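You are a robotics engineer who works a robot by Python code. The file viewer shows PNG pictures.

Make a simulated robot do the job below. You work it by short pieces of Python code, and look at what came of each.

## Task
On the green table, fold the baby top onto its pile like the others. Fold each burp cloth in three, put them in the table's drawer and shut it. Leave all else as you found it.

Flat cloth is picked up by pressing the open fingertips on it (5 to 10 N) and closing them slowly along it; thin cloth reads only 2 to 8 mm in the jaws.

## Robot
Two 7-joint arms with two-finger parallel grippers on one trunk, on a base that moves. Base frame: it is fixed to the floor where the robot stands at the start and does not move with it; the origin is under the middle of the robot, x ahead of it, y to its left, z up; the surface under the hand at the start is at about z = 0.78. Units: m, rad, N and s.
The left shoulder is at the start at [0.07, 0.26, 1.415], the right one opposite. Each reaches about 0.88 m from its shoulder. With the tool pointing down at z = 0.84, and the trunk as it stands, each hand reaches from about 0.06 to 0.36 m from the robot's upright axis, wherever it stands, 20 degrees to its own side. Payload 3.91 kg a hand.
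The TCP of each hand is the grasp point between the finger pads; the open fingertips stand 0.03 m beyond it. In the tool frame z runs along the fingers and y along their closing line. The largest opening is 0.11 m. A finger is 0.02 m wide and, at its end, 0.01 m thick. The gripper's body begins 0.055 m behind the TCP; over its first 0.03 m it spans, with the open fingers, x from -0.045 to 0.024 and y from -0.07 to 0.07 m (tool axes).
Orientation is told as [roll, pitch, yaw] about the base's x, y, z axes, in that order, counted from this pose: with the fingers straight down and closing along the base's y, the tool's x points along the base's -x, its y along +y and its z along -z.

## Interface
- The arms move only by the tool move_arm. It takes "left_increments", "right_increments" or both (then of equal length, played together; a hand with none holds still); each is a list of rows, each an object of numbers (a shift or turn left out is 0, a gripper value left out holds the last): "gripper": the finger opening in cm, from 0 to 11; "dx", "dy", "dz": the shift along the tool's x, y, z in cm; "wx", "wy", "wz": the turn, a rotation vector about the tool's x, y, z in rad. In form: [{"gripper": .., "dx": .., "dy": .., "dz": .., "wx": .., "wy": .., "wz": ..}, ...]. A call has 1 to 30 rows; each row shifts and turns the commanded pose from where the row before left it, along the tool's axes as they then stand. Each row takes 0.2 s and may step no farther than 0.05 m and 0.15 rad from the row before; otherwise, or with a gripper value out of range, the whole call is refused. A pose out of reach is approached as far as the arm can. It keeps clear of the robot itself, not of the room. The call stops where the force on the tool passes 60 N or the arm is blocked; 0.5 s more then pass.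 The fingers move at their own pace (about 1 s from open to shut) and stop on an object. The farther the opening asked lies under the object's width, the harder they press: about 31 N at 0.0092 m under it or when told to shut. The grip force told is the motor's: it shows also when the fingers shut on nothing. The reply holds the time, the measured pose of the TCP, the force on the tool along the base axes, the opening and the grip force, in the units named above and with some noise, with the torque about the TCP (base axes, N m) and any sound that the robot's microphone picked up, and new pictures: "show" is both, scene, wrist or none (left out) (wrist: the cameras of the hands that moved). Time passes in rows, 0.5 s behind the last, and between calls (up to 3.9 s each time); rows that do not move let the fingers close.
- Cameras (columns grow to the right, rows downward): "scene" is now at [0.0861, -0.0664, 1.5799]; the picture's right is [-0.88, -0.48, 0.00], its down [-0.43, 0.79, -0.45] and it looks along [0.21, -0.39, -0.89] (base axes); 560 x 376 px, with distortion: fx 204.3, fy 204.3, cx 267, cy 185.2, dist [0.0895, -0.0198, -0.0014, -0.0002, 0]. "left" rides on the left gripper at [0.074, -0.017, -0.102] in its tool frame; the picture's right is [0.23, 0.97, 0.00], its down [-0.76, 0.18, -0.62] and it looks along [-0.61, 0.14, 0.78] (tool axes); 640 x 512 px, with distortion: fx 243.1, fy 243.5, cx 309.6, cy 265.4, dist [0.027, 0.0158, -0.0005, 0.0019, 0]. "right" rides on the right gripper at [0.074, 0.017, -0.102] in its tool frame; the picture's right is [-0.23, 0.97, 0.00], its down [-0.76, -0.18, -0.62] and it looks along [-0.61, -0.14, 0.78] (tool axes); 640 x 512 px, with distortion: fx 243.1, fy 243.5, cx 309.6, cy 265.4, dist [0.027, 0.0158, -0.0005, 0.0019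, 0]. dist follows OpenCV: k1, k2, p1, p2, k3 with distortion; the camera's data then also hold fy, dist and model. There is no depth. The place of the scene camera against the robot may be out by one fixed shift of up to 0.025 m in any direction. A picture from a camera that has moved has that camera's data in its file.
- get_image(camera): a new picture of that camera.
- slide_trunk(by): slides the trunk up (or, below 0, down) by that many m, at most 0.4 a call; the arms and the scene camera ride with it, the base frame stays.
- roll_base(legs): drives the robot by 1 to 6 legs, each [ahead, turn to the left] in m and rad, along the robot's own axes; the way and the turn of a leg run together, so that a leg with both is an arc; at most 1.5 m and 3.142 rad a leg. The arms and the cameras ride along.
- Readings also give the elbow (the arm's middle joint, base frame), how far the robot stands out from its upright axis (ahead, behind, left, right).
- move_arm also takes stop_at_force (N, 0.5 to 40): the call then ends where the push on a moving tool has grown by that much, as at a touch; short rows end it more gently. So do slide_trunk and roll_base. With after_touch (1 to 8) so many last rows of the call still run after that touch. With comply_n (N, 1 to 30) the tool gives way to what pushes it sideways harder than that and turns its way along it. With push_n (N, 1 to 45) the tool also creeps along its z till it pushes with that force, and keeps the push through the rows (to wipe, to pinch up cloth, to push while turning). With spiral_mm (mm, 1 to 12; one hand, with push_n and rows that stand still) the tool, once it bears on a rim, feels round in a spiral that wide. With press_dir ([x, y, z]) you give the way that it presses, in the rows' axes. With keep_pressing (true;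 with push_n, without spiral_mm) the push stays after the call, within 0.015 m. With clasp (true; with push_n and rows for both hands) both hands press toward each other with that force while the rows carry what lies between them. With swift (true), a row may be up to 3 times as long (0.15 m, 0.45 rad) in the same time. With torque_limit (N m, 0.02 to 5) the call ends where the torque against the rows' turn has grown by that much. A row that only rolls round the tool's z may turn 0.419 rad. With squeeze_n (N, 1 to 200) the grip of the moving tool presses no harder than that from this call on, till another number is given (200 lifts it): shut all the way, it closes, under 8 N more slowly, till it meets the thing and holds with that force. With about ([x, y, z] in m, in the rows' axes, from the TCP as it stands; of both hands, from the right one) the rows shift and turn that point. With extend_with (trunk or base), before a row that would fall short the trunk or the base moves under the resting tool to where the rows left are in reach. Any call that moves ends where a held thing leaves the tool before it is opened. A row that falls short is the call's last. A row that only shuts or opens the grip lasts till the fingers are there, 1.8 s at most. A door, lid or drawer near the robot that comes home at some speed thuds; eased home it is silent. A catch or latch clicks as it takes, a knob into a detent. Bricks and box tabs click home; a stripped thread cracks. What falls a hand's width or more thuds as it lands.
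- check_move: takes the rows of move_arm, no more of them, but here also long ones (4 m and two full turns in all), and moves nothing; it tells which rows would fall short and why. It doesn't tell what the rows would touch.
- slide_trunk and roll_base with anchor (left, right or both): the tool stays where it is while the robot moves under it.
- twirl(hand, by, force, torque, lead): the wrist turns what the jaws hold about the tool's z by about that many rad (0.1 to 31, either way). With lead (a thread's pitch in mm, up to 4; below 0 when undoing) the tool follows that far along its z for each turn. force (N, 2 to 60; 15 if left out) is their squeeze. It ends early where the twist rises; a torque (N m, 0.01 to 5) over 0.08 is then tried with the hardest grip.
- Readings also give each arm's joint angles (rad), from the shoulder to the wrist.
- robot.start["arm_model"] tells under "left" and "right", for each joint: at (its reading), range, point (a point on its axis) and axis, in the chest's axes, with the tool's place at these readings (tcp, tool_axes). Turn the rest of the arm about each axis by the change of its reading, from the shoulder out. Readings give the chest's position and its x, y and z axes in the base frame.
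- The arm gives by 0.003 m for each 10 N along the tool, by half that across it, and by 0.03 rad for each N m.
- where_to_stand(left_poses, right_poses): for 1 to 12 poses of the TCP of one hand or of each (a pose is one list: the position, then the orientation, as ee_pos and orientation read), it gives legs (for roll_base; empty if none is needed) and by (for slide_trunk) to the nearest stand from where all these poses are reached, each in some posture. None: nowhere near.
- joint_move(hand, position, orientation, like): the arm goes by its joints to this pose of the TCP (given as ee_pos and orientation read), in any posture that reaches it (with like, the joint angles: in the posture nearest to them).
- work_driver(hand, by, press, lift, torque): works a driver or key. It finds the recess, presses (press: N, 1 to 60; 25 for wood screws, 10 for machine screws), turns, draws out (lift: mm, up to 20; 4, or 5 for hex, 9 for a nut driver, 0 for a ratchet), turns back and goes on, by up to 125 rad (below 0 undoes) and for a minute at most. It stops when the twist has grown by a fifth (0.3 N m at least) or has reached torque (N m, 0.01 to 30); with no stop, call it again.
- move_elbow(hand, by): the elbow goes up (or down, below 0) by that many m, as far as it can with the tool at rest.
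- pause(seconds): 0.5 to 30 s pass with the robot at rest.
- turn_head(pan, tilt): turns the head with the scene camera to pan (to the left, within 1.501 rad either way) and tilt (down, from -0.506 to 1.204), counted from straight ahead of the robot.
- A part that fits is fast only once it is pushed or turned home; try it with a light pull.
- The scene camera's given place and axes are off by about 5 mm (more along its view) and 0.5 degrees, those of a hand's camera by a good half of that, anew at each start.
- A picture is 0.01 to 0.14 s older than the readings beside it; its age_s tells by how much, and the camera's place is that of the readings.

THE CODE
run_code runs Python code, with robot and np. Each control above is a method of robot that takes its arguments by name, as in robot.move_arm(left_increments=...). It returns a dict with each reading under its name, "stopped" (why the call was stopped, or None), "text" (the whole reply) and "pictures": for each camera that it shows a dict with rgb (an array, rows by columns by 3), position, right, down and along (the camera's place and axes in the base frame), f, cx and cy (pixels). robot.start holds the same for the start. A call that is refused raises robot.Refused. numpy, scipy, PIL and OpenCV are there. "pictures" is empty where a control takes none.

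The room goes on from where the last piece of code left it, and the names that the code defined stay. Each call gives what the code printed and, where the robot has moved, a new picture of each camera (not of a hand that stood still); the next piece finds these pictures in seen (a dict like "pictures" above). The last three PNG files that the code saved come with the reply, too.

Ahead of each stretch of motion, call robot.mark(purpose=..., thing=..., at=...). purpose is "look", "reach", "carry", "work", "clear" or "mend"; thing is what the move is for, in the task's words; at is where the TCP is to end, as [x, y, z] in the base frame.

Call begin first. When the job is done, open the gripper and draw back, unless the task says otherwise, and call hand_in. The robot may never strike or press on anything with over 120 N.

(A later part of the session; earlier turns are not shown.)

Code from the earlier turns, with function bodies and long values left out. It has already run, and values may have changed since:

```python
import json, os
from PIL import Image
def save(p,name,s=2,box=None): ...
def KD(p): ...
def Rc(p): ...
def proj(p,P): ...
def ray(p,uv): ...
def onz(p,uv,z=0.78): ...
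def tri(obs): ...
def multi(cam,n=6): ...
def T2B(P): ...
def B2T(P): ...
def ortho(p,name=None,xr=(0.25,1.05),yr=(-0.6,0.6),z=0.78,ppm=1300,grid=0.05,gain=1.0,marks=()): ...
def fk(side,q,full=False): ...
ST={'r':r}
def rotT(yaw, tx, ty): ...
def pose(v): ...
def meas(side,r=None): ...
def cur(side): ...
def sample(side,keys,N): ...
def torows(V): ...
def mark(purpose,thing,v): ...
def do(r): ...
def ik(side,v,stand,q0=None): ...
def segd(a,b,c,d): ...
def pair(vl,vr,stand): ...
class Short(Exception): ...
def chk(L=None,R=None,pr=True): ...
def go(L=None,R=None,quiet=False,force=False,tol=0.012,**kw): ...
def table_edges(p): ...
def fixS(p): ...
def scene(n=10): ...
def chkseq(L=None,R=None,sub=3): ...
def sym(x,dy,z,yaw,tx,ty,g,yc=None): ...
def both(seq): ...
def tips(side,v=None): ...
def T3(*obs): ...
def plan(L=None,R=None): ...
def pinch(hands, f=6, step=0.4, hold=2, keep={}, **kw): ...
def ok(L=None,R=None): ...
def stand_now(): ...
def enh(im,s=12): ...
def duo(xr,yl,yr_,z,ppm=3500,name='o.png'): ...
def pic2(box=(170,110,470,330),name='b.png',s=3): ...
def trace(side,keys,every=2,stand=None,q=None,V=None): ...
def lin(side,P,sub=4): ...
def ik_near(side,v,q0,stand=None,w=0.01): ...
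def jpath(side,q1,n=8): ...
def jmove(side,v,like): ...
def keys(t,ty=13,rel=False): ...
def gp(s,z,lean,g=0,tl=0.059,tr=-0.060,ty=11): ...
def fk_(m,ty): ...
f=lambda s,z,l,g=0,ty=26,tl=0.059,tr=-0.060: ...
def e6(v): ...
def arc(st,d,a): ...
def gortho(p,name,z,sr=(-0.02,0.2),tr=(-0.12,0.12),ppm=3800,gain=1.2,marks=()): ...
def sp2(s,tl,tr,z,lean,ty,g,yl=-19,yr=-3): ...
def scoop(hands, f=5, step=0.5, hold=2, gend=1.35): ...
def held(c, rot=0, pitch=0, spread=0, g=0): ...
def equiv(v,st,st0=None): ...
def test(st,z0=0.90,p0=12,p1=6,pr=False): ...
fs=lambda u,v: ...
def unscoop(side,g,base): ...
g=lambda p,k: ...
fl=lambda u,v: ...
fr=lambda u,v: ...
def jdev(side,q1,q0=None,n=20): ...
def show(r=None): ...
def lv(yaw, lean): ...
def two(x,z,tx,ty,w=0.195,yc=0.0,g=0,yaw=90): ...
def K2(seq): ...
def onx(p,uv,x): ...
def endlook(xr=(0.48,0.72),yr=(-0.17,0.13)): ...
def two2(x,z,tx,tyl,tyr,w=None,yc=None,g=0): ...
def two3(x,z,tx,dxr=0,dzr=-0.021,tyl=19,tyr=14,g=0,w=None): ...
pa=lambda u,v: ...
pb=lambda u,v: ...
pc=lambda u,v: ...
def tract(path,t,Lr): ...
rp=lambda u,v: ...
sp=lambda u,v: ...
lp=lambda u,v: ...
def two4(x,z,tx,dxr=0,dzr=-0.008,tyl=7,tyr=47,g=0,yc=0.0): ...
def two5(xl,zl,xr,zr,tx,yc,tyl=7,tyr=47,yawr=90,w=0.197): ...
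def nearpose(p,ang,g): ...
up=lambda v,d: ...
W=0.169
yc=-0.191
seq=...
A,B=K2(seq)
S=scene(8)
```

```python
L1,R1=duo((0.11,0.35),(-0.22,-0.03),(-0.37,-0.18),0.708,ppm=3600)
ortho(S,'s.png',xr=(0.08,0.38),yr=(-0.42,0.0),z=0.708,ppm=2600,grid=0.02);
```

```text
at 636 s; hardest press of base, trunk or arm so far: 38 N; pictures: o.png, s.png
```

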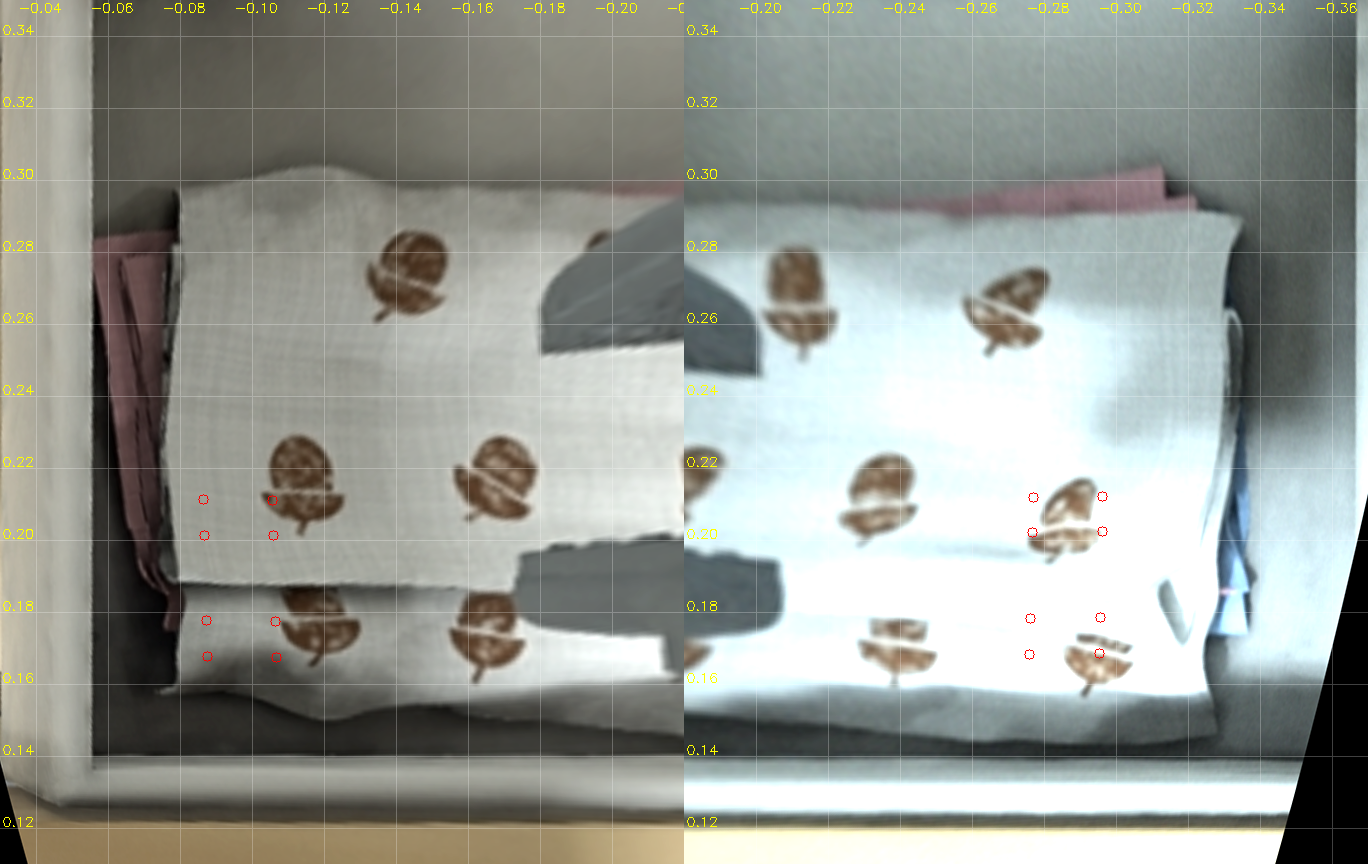

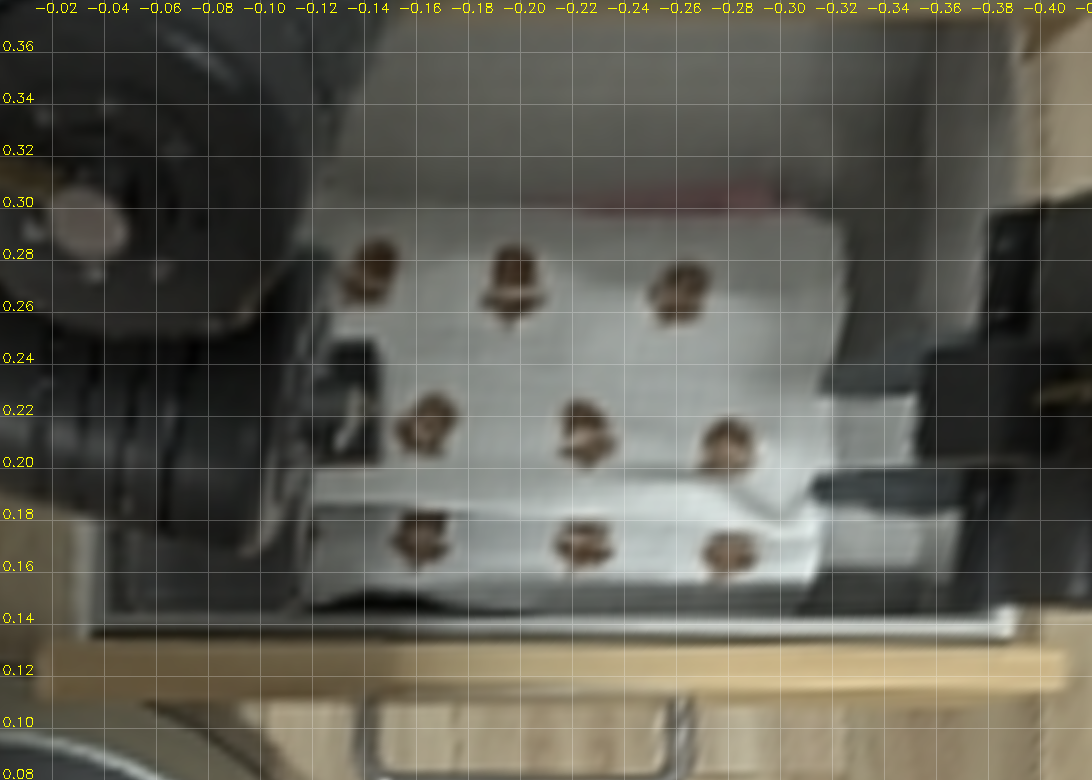

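```python
aL=[-90,7,-13]; aR=[90,7,13]
vL=nearpose([0.217,-0.110,0.716],aL,2.4); vR=nearpose([0.212,-0.288,0.716],aR,2.4)
mark('mend','white burp cloth',vR)
go([(9,vL)],[(9,vR)],quiet=True)
print('F',ST['r']['left_ft_force'],ST['r']['right_ft_force'])
go([(14,up(vL,-0.014))],[(14,up(vR,-0.014))],stop_at_force=1.3)
L1,R1=pic2(box=(200,110,440,320),s=3.6)
```

```text
F [0.1, 0.1, -0.3] [0.1, 0.8, 0.1]
t 641.4 stopped: None | stand [-0.099, 0.0, -0.057, 1.323]
  left tip [0.23, -0.11, 0.704] ang [-90.0, 7.0, -13.0] w 0.0244 gf 0.1 F [-0.2, -0.0, -0.3] q [0.91, -0.16, -2.02, 1.33, -0.8, -0.64, 1.34] elb [0.26, 0.17, 1.09]
  right tip [0.224, -0.289, 0.703] ang [90.0, 7.0, 13.0] w 0.0236 gf 0.1 F [0.1, 0.6, 0.4] q [0.91, 0.88, -2.07, 1.82, -0.33, -0.51, 0.59] elb [0.17, -0.53, 1.15]
at 641 s; hardest press of base, trunk or arm so far: 38 N; pictures: scene, right, left, b.png
```

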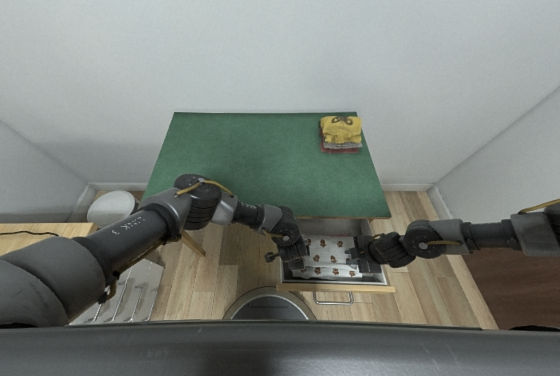

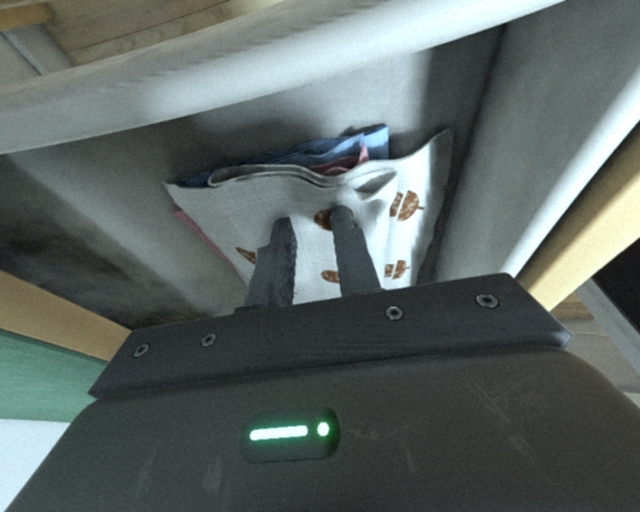

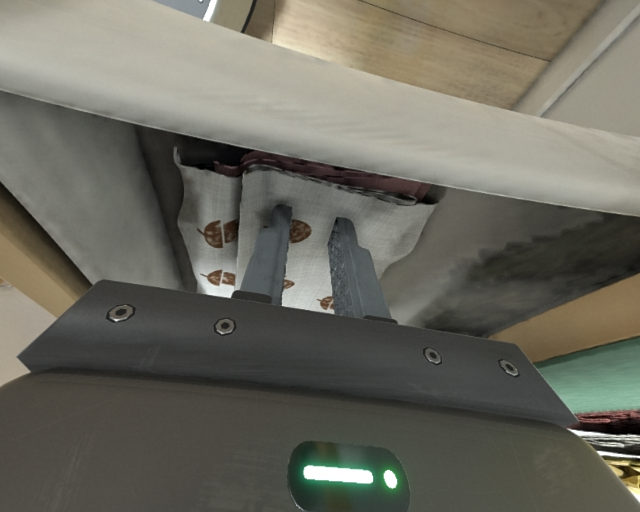

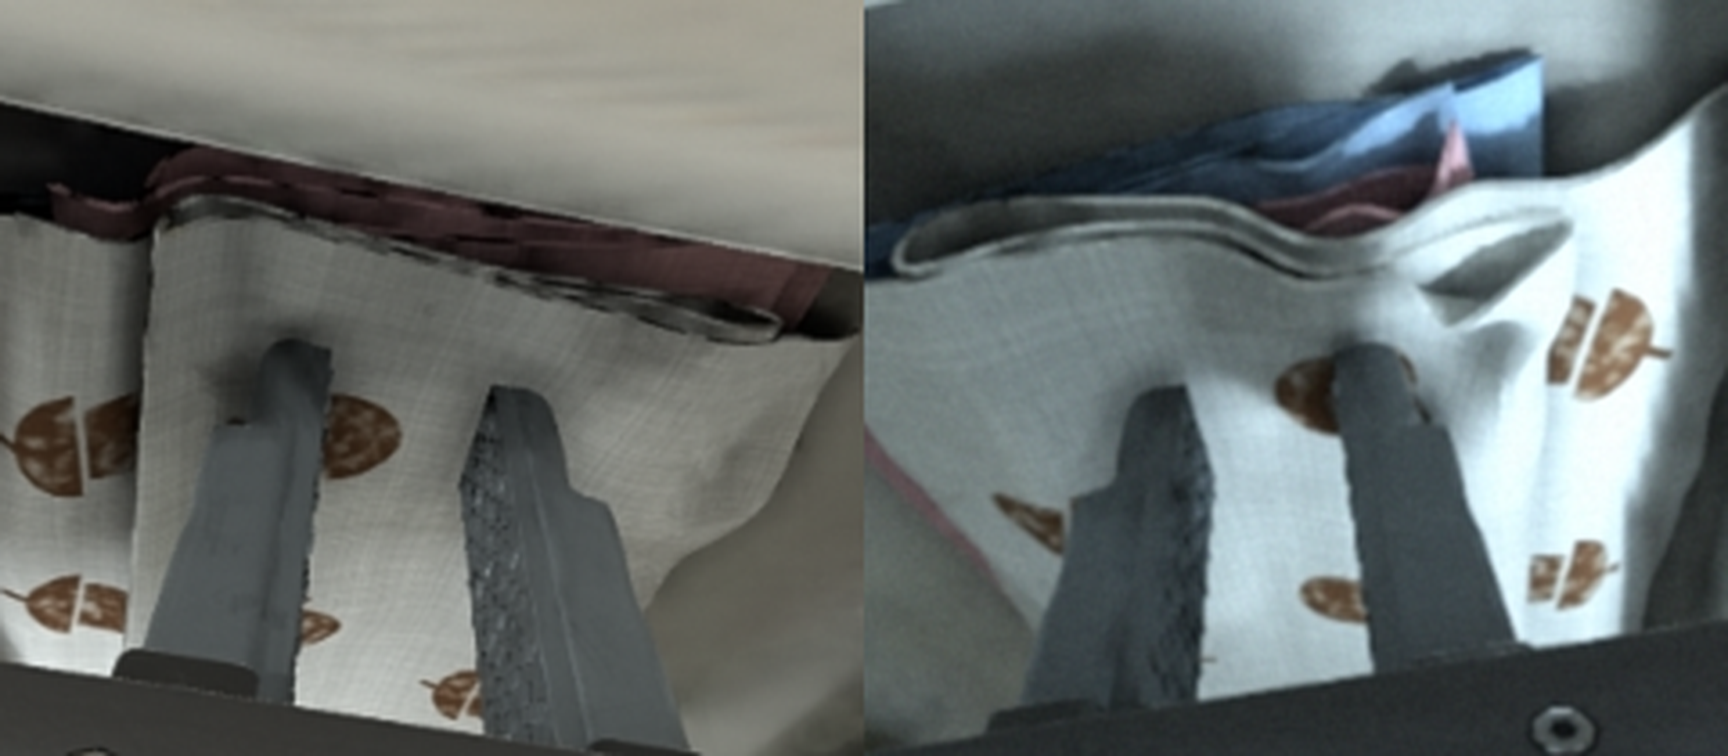

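```python
La,Ra=L1,R1
cl,cr=cur('left'),cur('right')
sh=lambda v,dx,dz=0,dy=0:[v[0]+dx,v[1]+dy,v[2]+dz]+list(v[3:])
tl=sh(vL,-0.013,-0.0145); tr=sh(vR,-0.013,-0.0115)
mark('mend','white burp cloth',tr)
go([(6,tl)],[(1,sh(vR,0,-0.012)),(6,tr)])
L1,R1=pic2(box=(200,110,440,320),s=3.6)
def cmp(ps,xr,yr,z,ppm=3500,name='o.png',gains=None):
    ims=[]
    for i,p in enumerate(ps):
        ims.append(ortho(p,'_t.png',xr=xr,yr=yr[i],z=z,ppm=ppm,grid=0.02,gain=gains[i] if gains else 1))
    os.remove('_t.png'); Image.fromarray(np.hstack(ims)).save(name)
cmp([La,L1,Ra,R1],(0.12,0.32),[(-0.16,-0.05)]*2+[(-0.35,-0.24)]*2,0.704,gains=[1.4,1.4,0.9,0.9])
```

```text
t 642.9 stopped: None | stand [-0.099, 0.0, -0.057, 1.323]
  left tip [0.216, -0.11, 0.703] ang [-90.0, 7.0, -13.0] w 0.0243 gf 0.0 F [0.3, -0.2, -0.4] q [0.91, -0.17, -2.04, 1.35, -0.8, -0.65, 1.37] elb [0.25, 0.17, 1.08]
  right tip [0.211, -0.288, 0.706] ang [90.0, 7.0, 13.0] w 0.0236 gf 0.1 F [0.3, 0.6, 0.3] q [0.89, 0.9, -2.08, 1.86, -0.3, -0.55, 0.56] elb [0.16, -0.54, 1.15]
at 643 s; hardest press of base, trunk or arm so far: 38 N; pictures: scene, right, left, b.png, o.png
```

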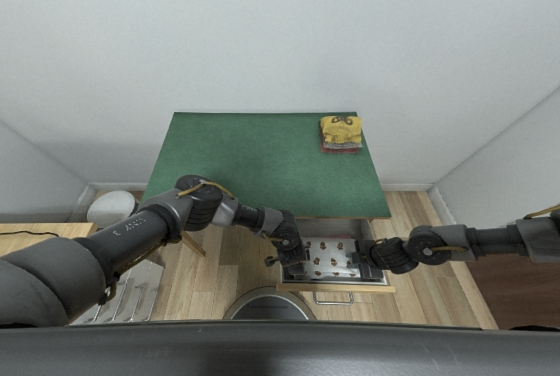

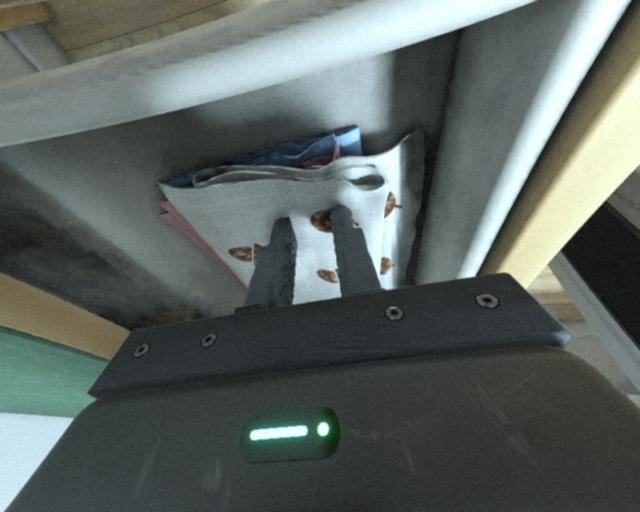

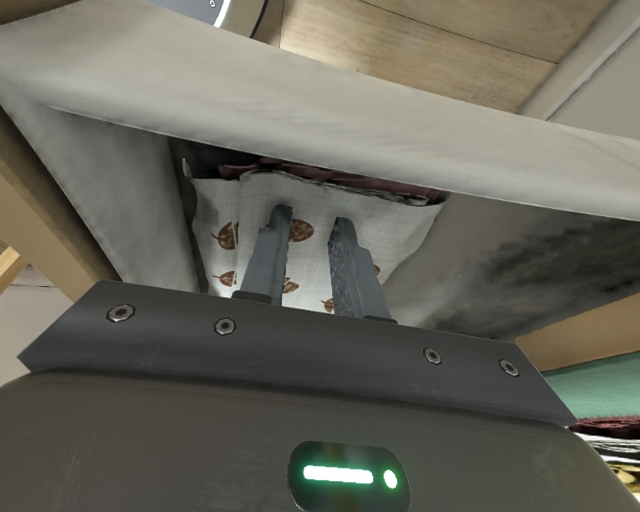

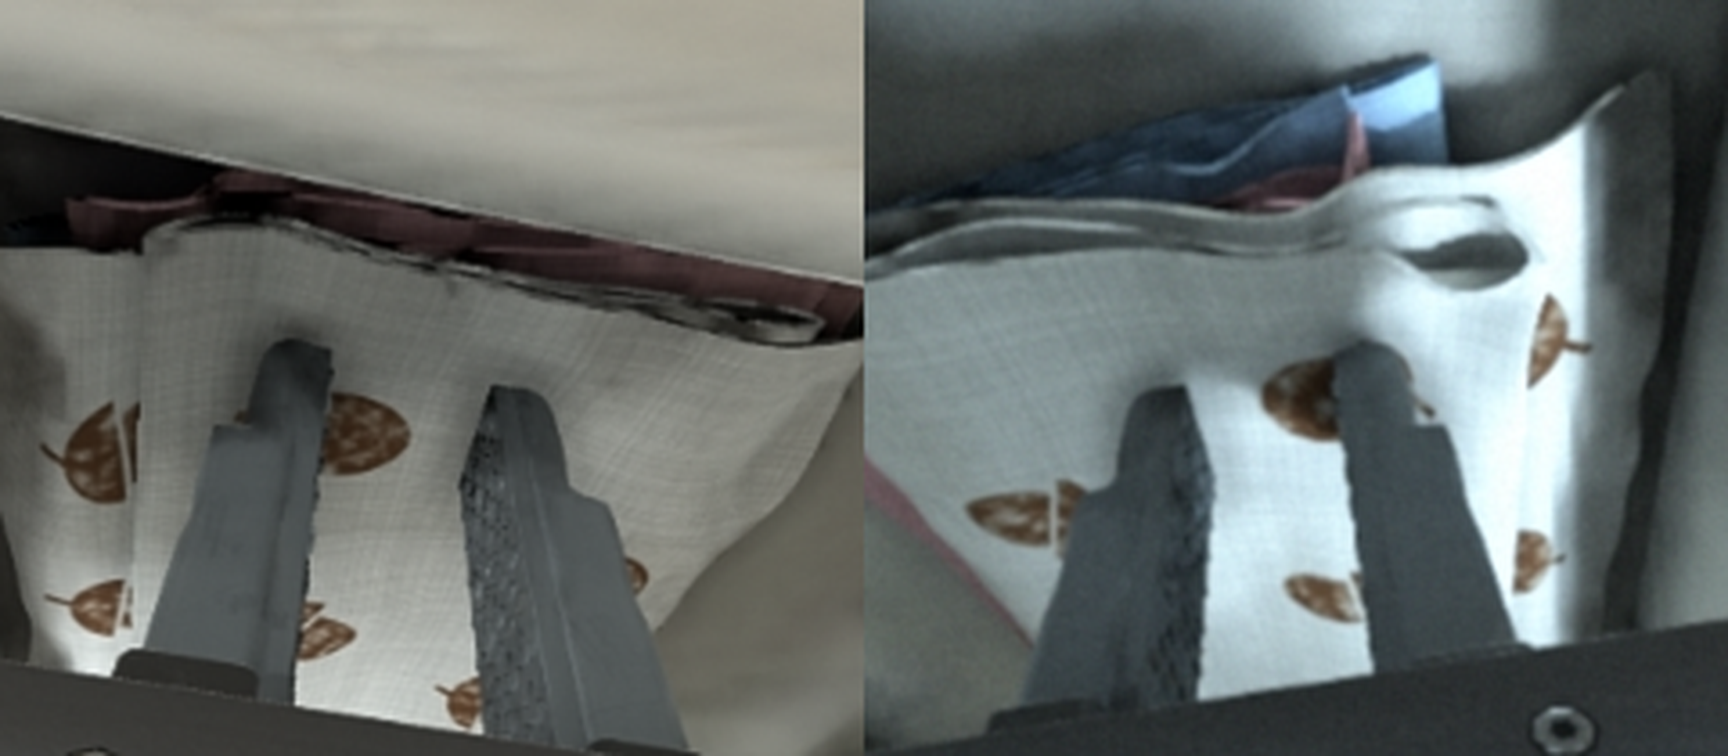

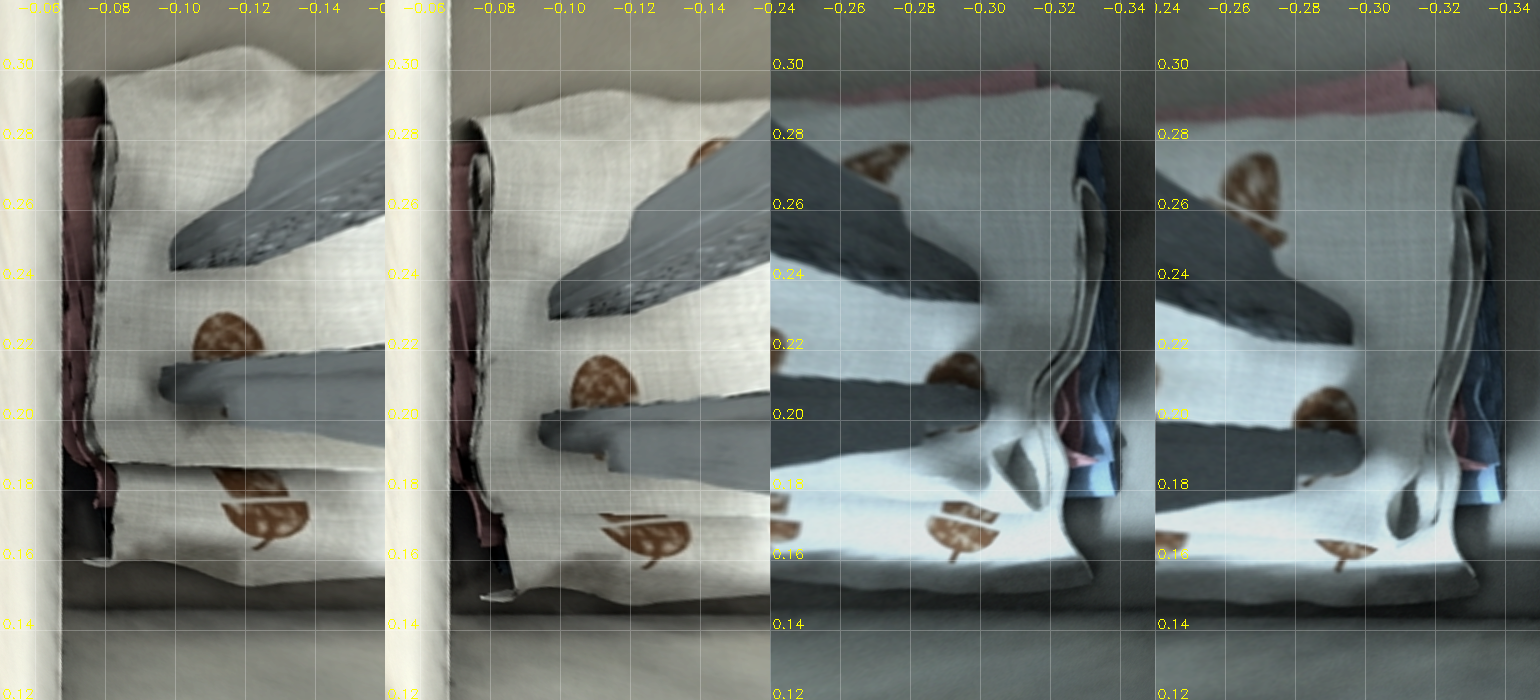

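```python
La,Ra=L1,R1
tl2=sh(tl,-0.013,0.001); tr2=sh(tr,-0.014,0.0)
mark('mend','white burp cloth',tr2)
go([(1,sh(tl,0,0.0015)),(6,tl2)],[(1,sh(tr,0,0.0005)),(6,tr2)])
L1,R1=pic2(box=(200,110,440,320),s=3.6)
cmp([La,L1,Ra,R1],(0.12,0.32),[(-0.16,-0.05)]*2+[(-0.35,-0.24)]*2,0.704,gains=[1.4,1.4,0.9,0.9])
```

```text
t 644.4 stopped: None | stand [-0.099, 0.0, -0.057, 1.323]
  left tip [0.203, -0.109, 0.704] ang [-90.0, 7.0, -13.0] w 0.0243 gf 0.2 F [0.3, -0.0, -0.3] q [0.89, -0.17, -2.04, 1.39, -0.82, -0.7, 1.4] elb [0.25, 0.17, 1.08]
  right tip [0.197, -0.288, 0.706] ang [90.0, 7.0, 13.0] w 0.0236 gf 0.1 F [-0.2, 0.7, -0.1] q [0.87, 0.92, -2.08, 1.89, -0.27, -0.58, 0.54] elb [0.15, -0.54, 1.15]
at 644 s; hardest press of base, trunk or arm so far: 38 N; pictures: scene, right, left, b.png, o.png
```

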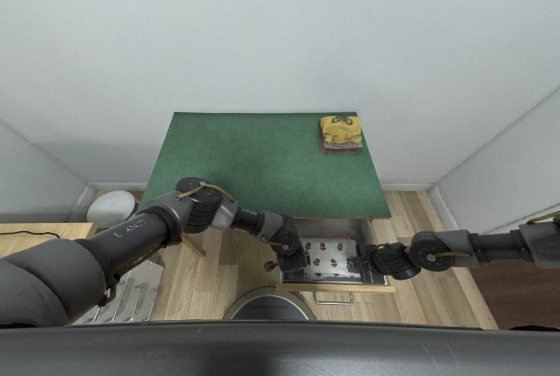

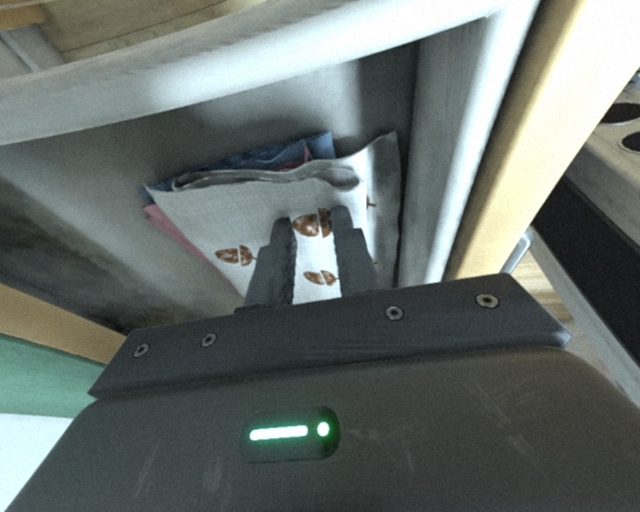

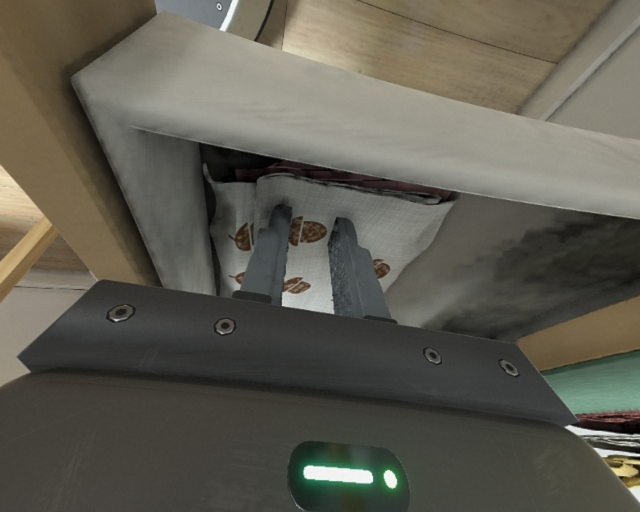

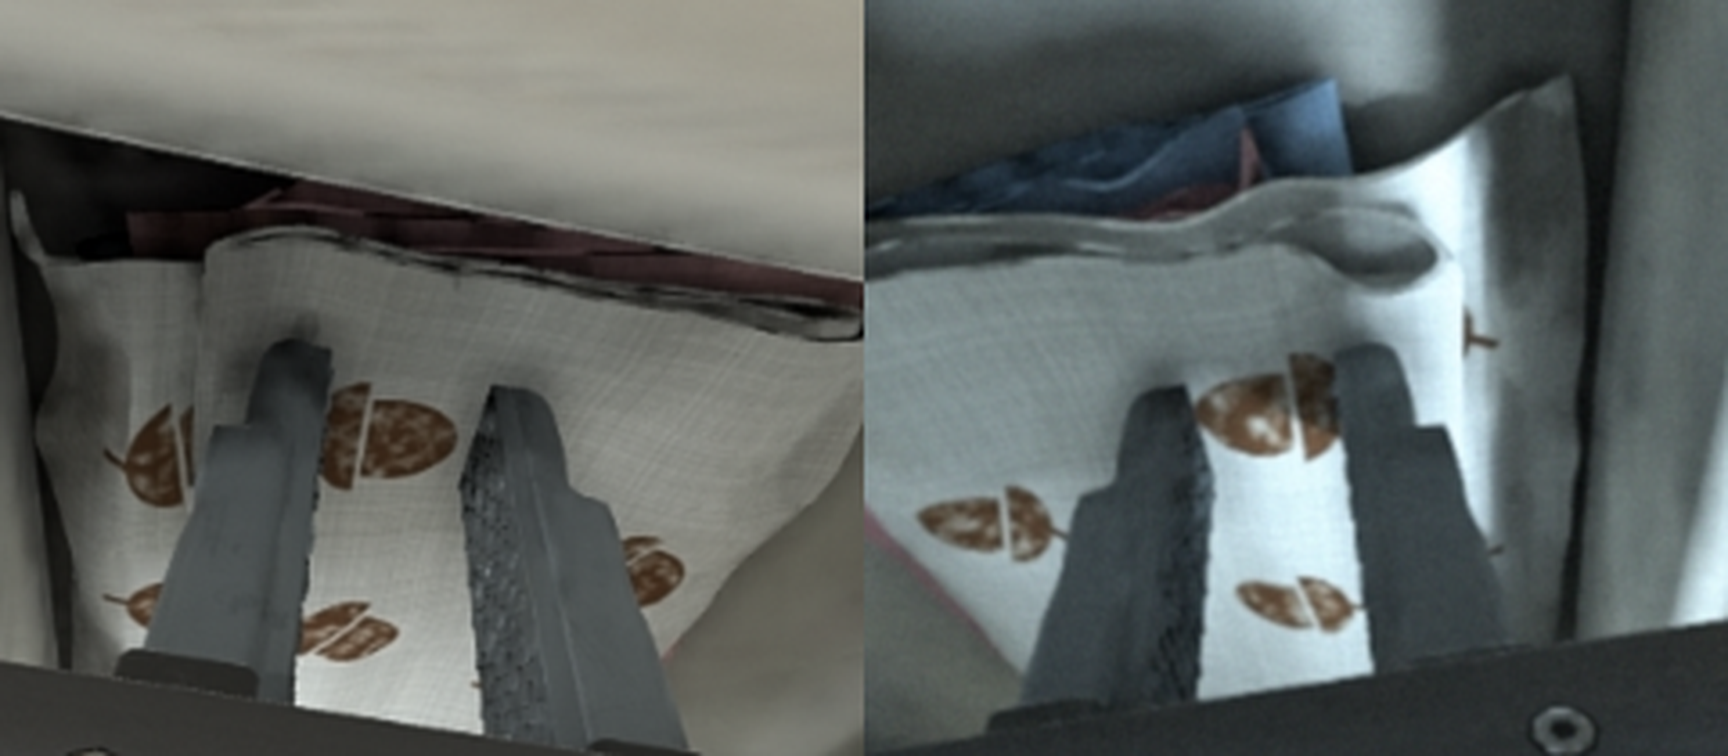

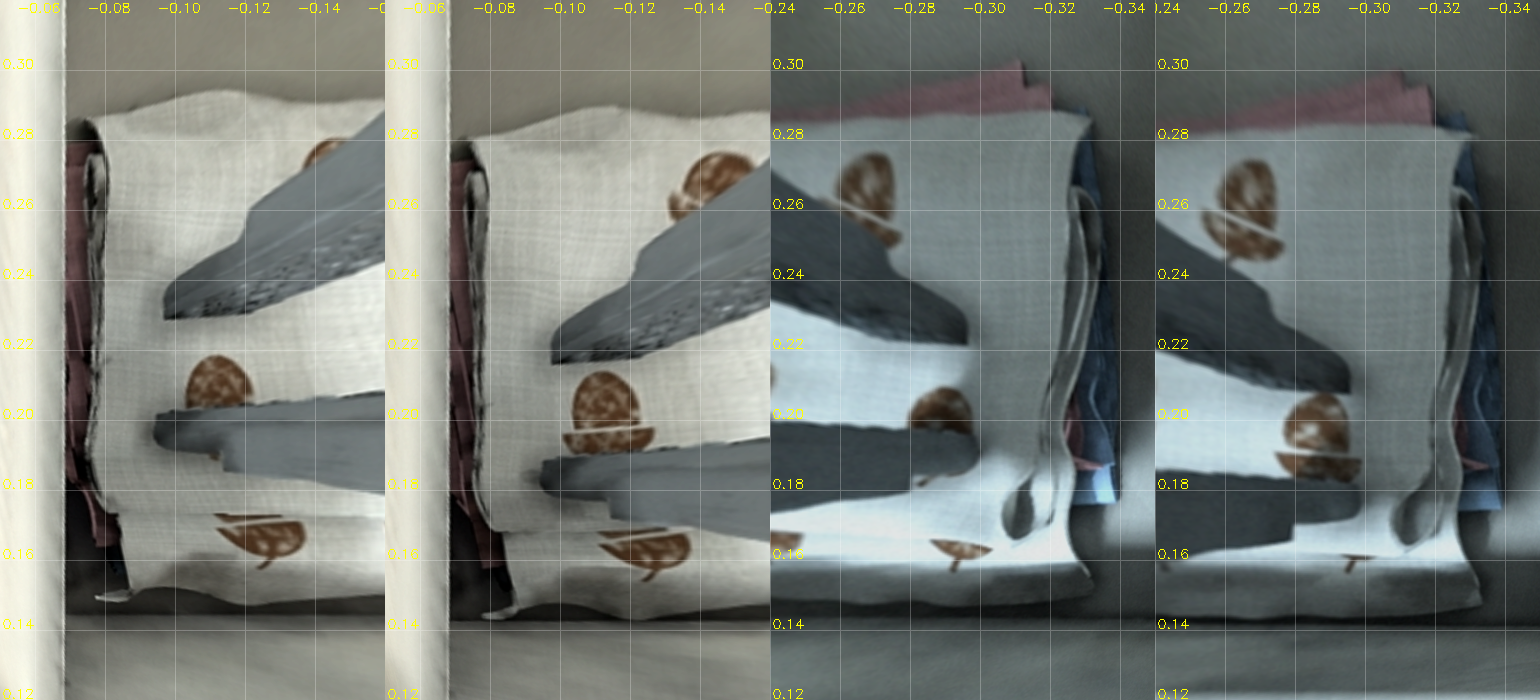

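```python
La,Ra=L1,R1
tl3=sh(tl2,-0.013,-0.004); tr3=sh(tr2,-0.012,-0.0055)
tl3[4]=tr3[4]=4; tl3[2]-=0.0008; tr3[2]-=0.0008
mark('mend','white burp cloth',tr3)
go([(2,sh(tl2,0,-0.0025)),(8,tl3)],[(2,sh(tr2,0,-0.004)),(8,tr3)])
L1,R1=pic2(box=(200,110,440,320),s=3.6)
cmp([La,L1,Ra,R1],(0.12,0.32),[(-0.16,-0.05)]*2+[(-0.35,-0.24)]*2,0.70,gains=[1.4,1.4,0.9,0.9])
```

```text
t 646.5 stopped: None | stand [-0.099, 0.0, -0.057, 1.323]
  left tip [0.19, -0.11, 0.699] ang [-90.0, 4.0, -13.0] w 0.024 gf 0.2 F [0.8, 0.2, 1.1] q [0.87, -0.17, -2.03, 1.37, -0.82, -0.66, 1.38] elb [0.25, 0.17, 1.08]
  right tip [0.185, -0.289, 0.7] ang [90.0, 4.0, 13.0] w 0.0236 gf 0.1 F [0.3, 0.6, 0.1] q [0.87, 0.9, -2.08, 1.86, -0.34, -0.52, 0.58] elb [0.16, -0.54, 1.15]
at 647 s; hardest press of base, trunk or arm so far: 38 N; pictures: scene, right, left, b.png, o.png
```

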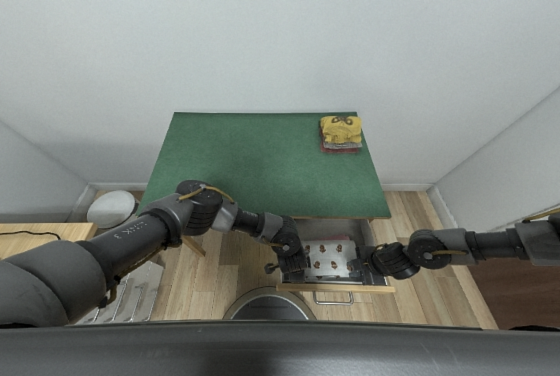

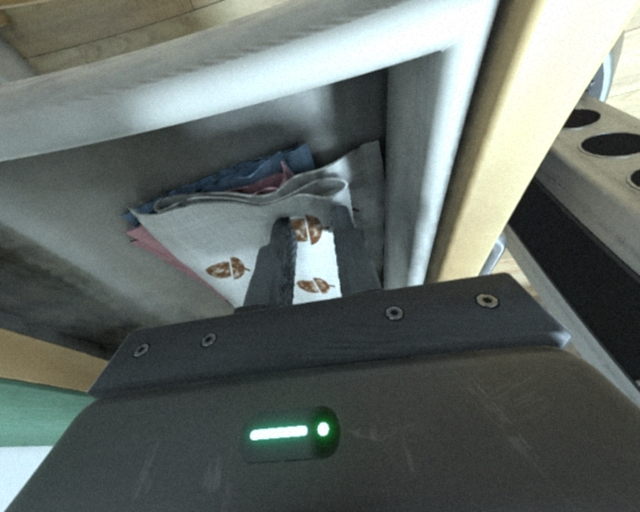

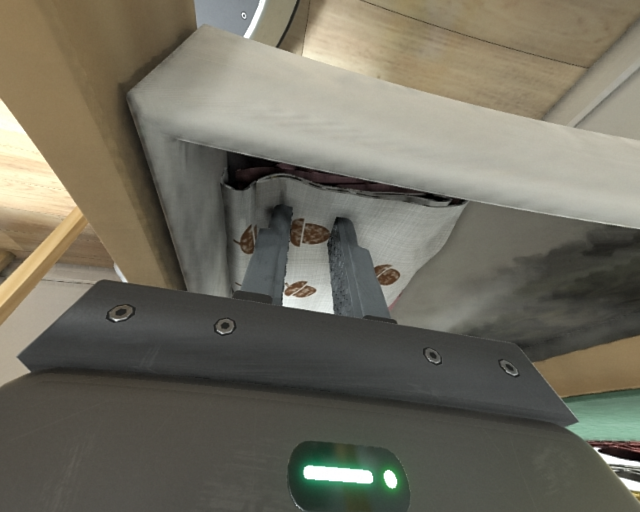

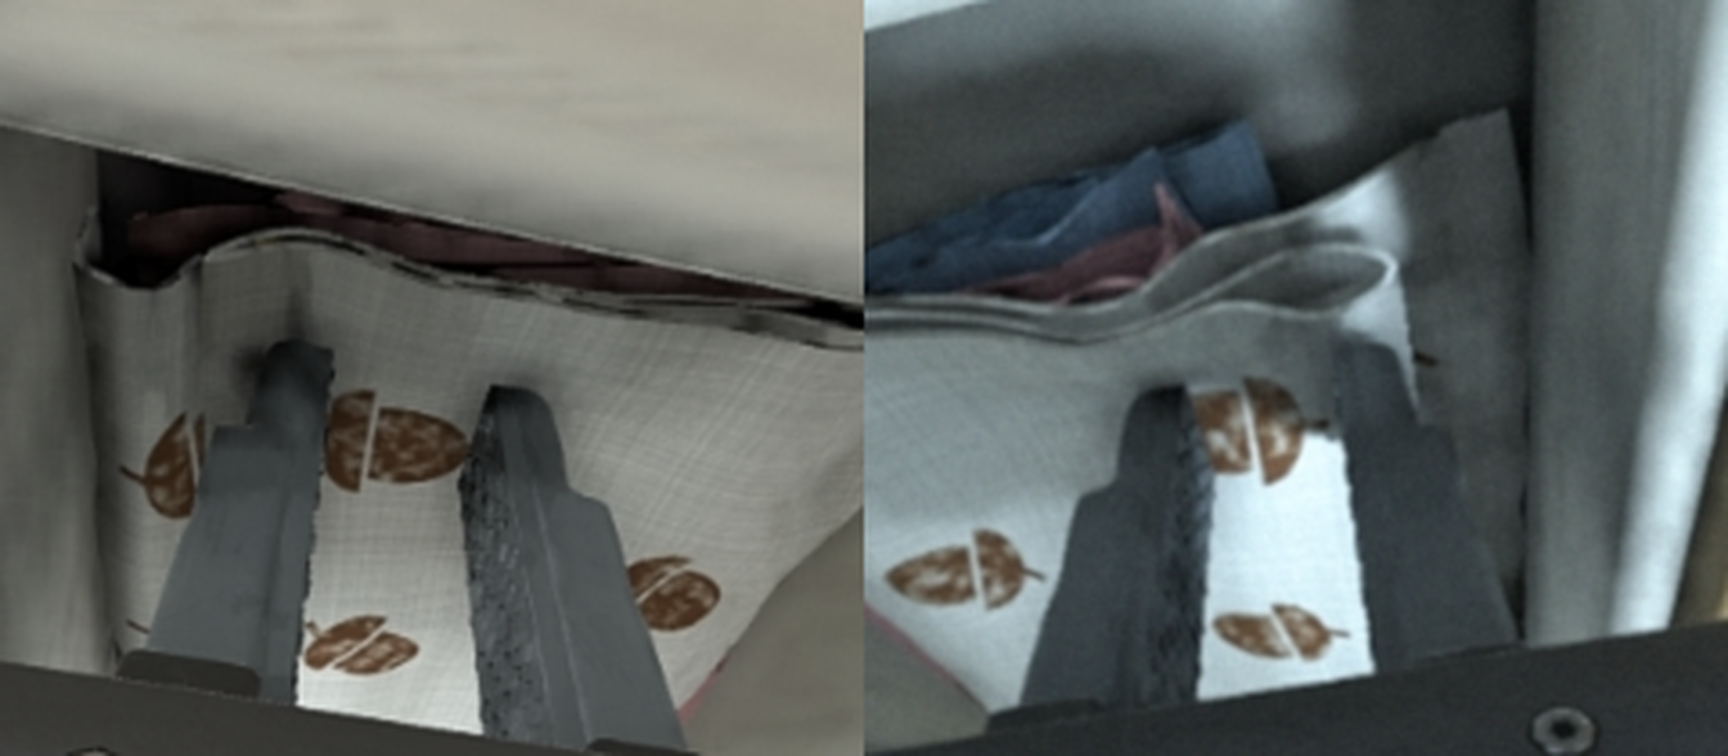

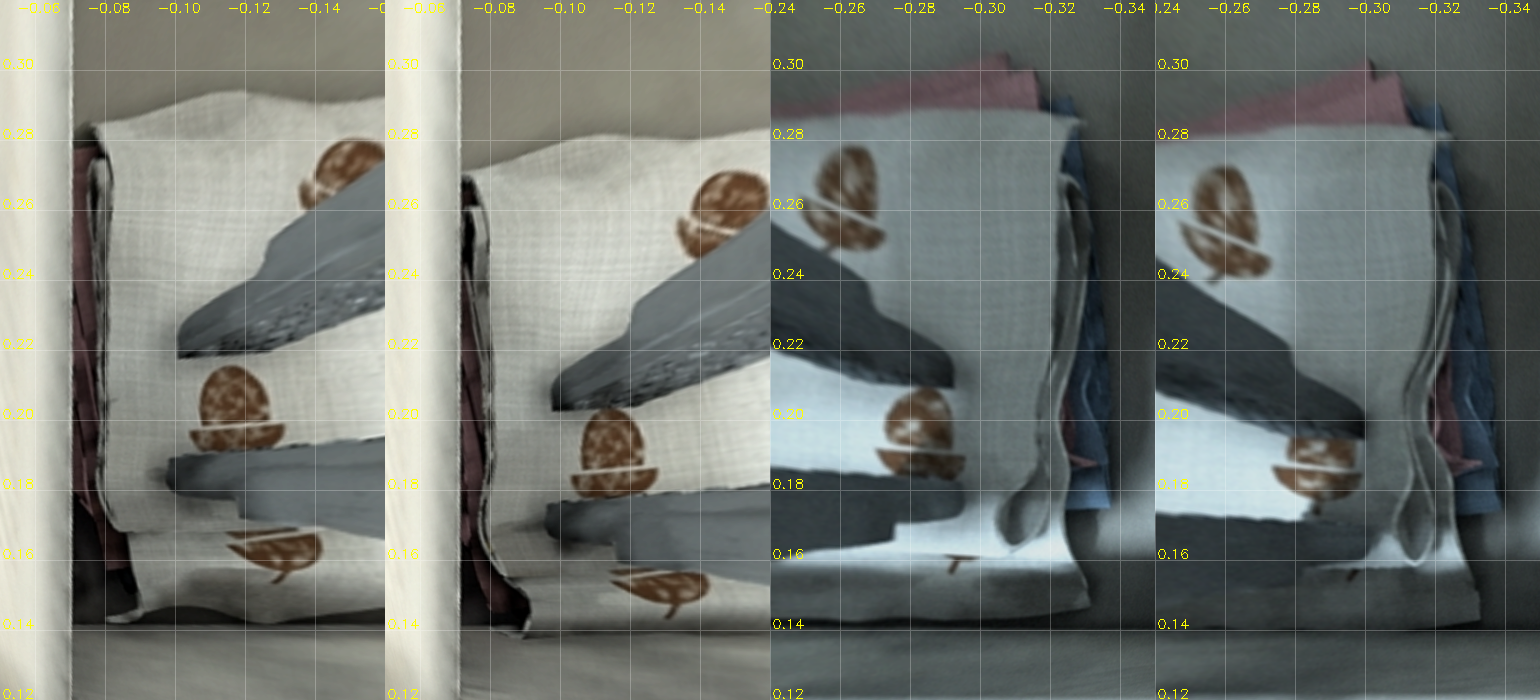

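```python
A=[(3,sh(tl3,0.001,0.025)),(11,[0.23,-0.05,0.84,-90,8,-15,2.4])]
B=[(3,sh(tr3,0.001,0.025)),(11,[0.19,-0.285,0.815,90,12,15,2.5])]
mark('clear','white burp cloth',B[-1][1])
go(A,B)
L1,R1=duo((0.11,0.35),(-0.22,-0.03),(-0.37,-0.18),0.702,ppm=3600)
S=scene(10); ortho(S,'s.png',xr=(0.08,0.38),yr=(-0.42,0.0),z=0.702,ppm=2600,grid=0.02);
pic2(box=(110,20,530,320),s=2.2);
```

```text
t 649.1 stopped: None | stand [-0.099, 0.0, -0.057, 1.324]
  left tip [0.23, -0.05, 0.839] ang [-90.0, 8.0, -15.0] w 0.0241 gf 0.0 F [-0.4, 0.1, -0.6] q [1.14, 0.0, -1.87, 1.91, -1.18, -0.72, 1.78] elb [0.31, 0.23, 1.16]
  right tip [0.189, -0.285, 0.816] ang [90.0, 12.0, 15.0] w 0.0236 gf 0.0 F [-0.1, 0.7, 0.0] q [0.99, 1.12, -2.05, 2.26, -0.35, -0.73, 0.56] elb [0.12, -0.59, 1.21]
at 649 s; hardest press of base, trunk or arm so far: 38 N; pictures: scene, right, left, o.png, s.png, b.png
```

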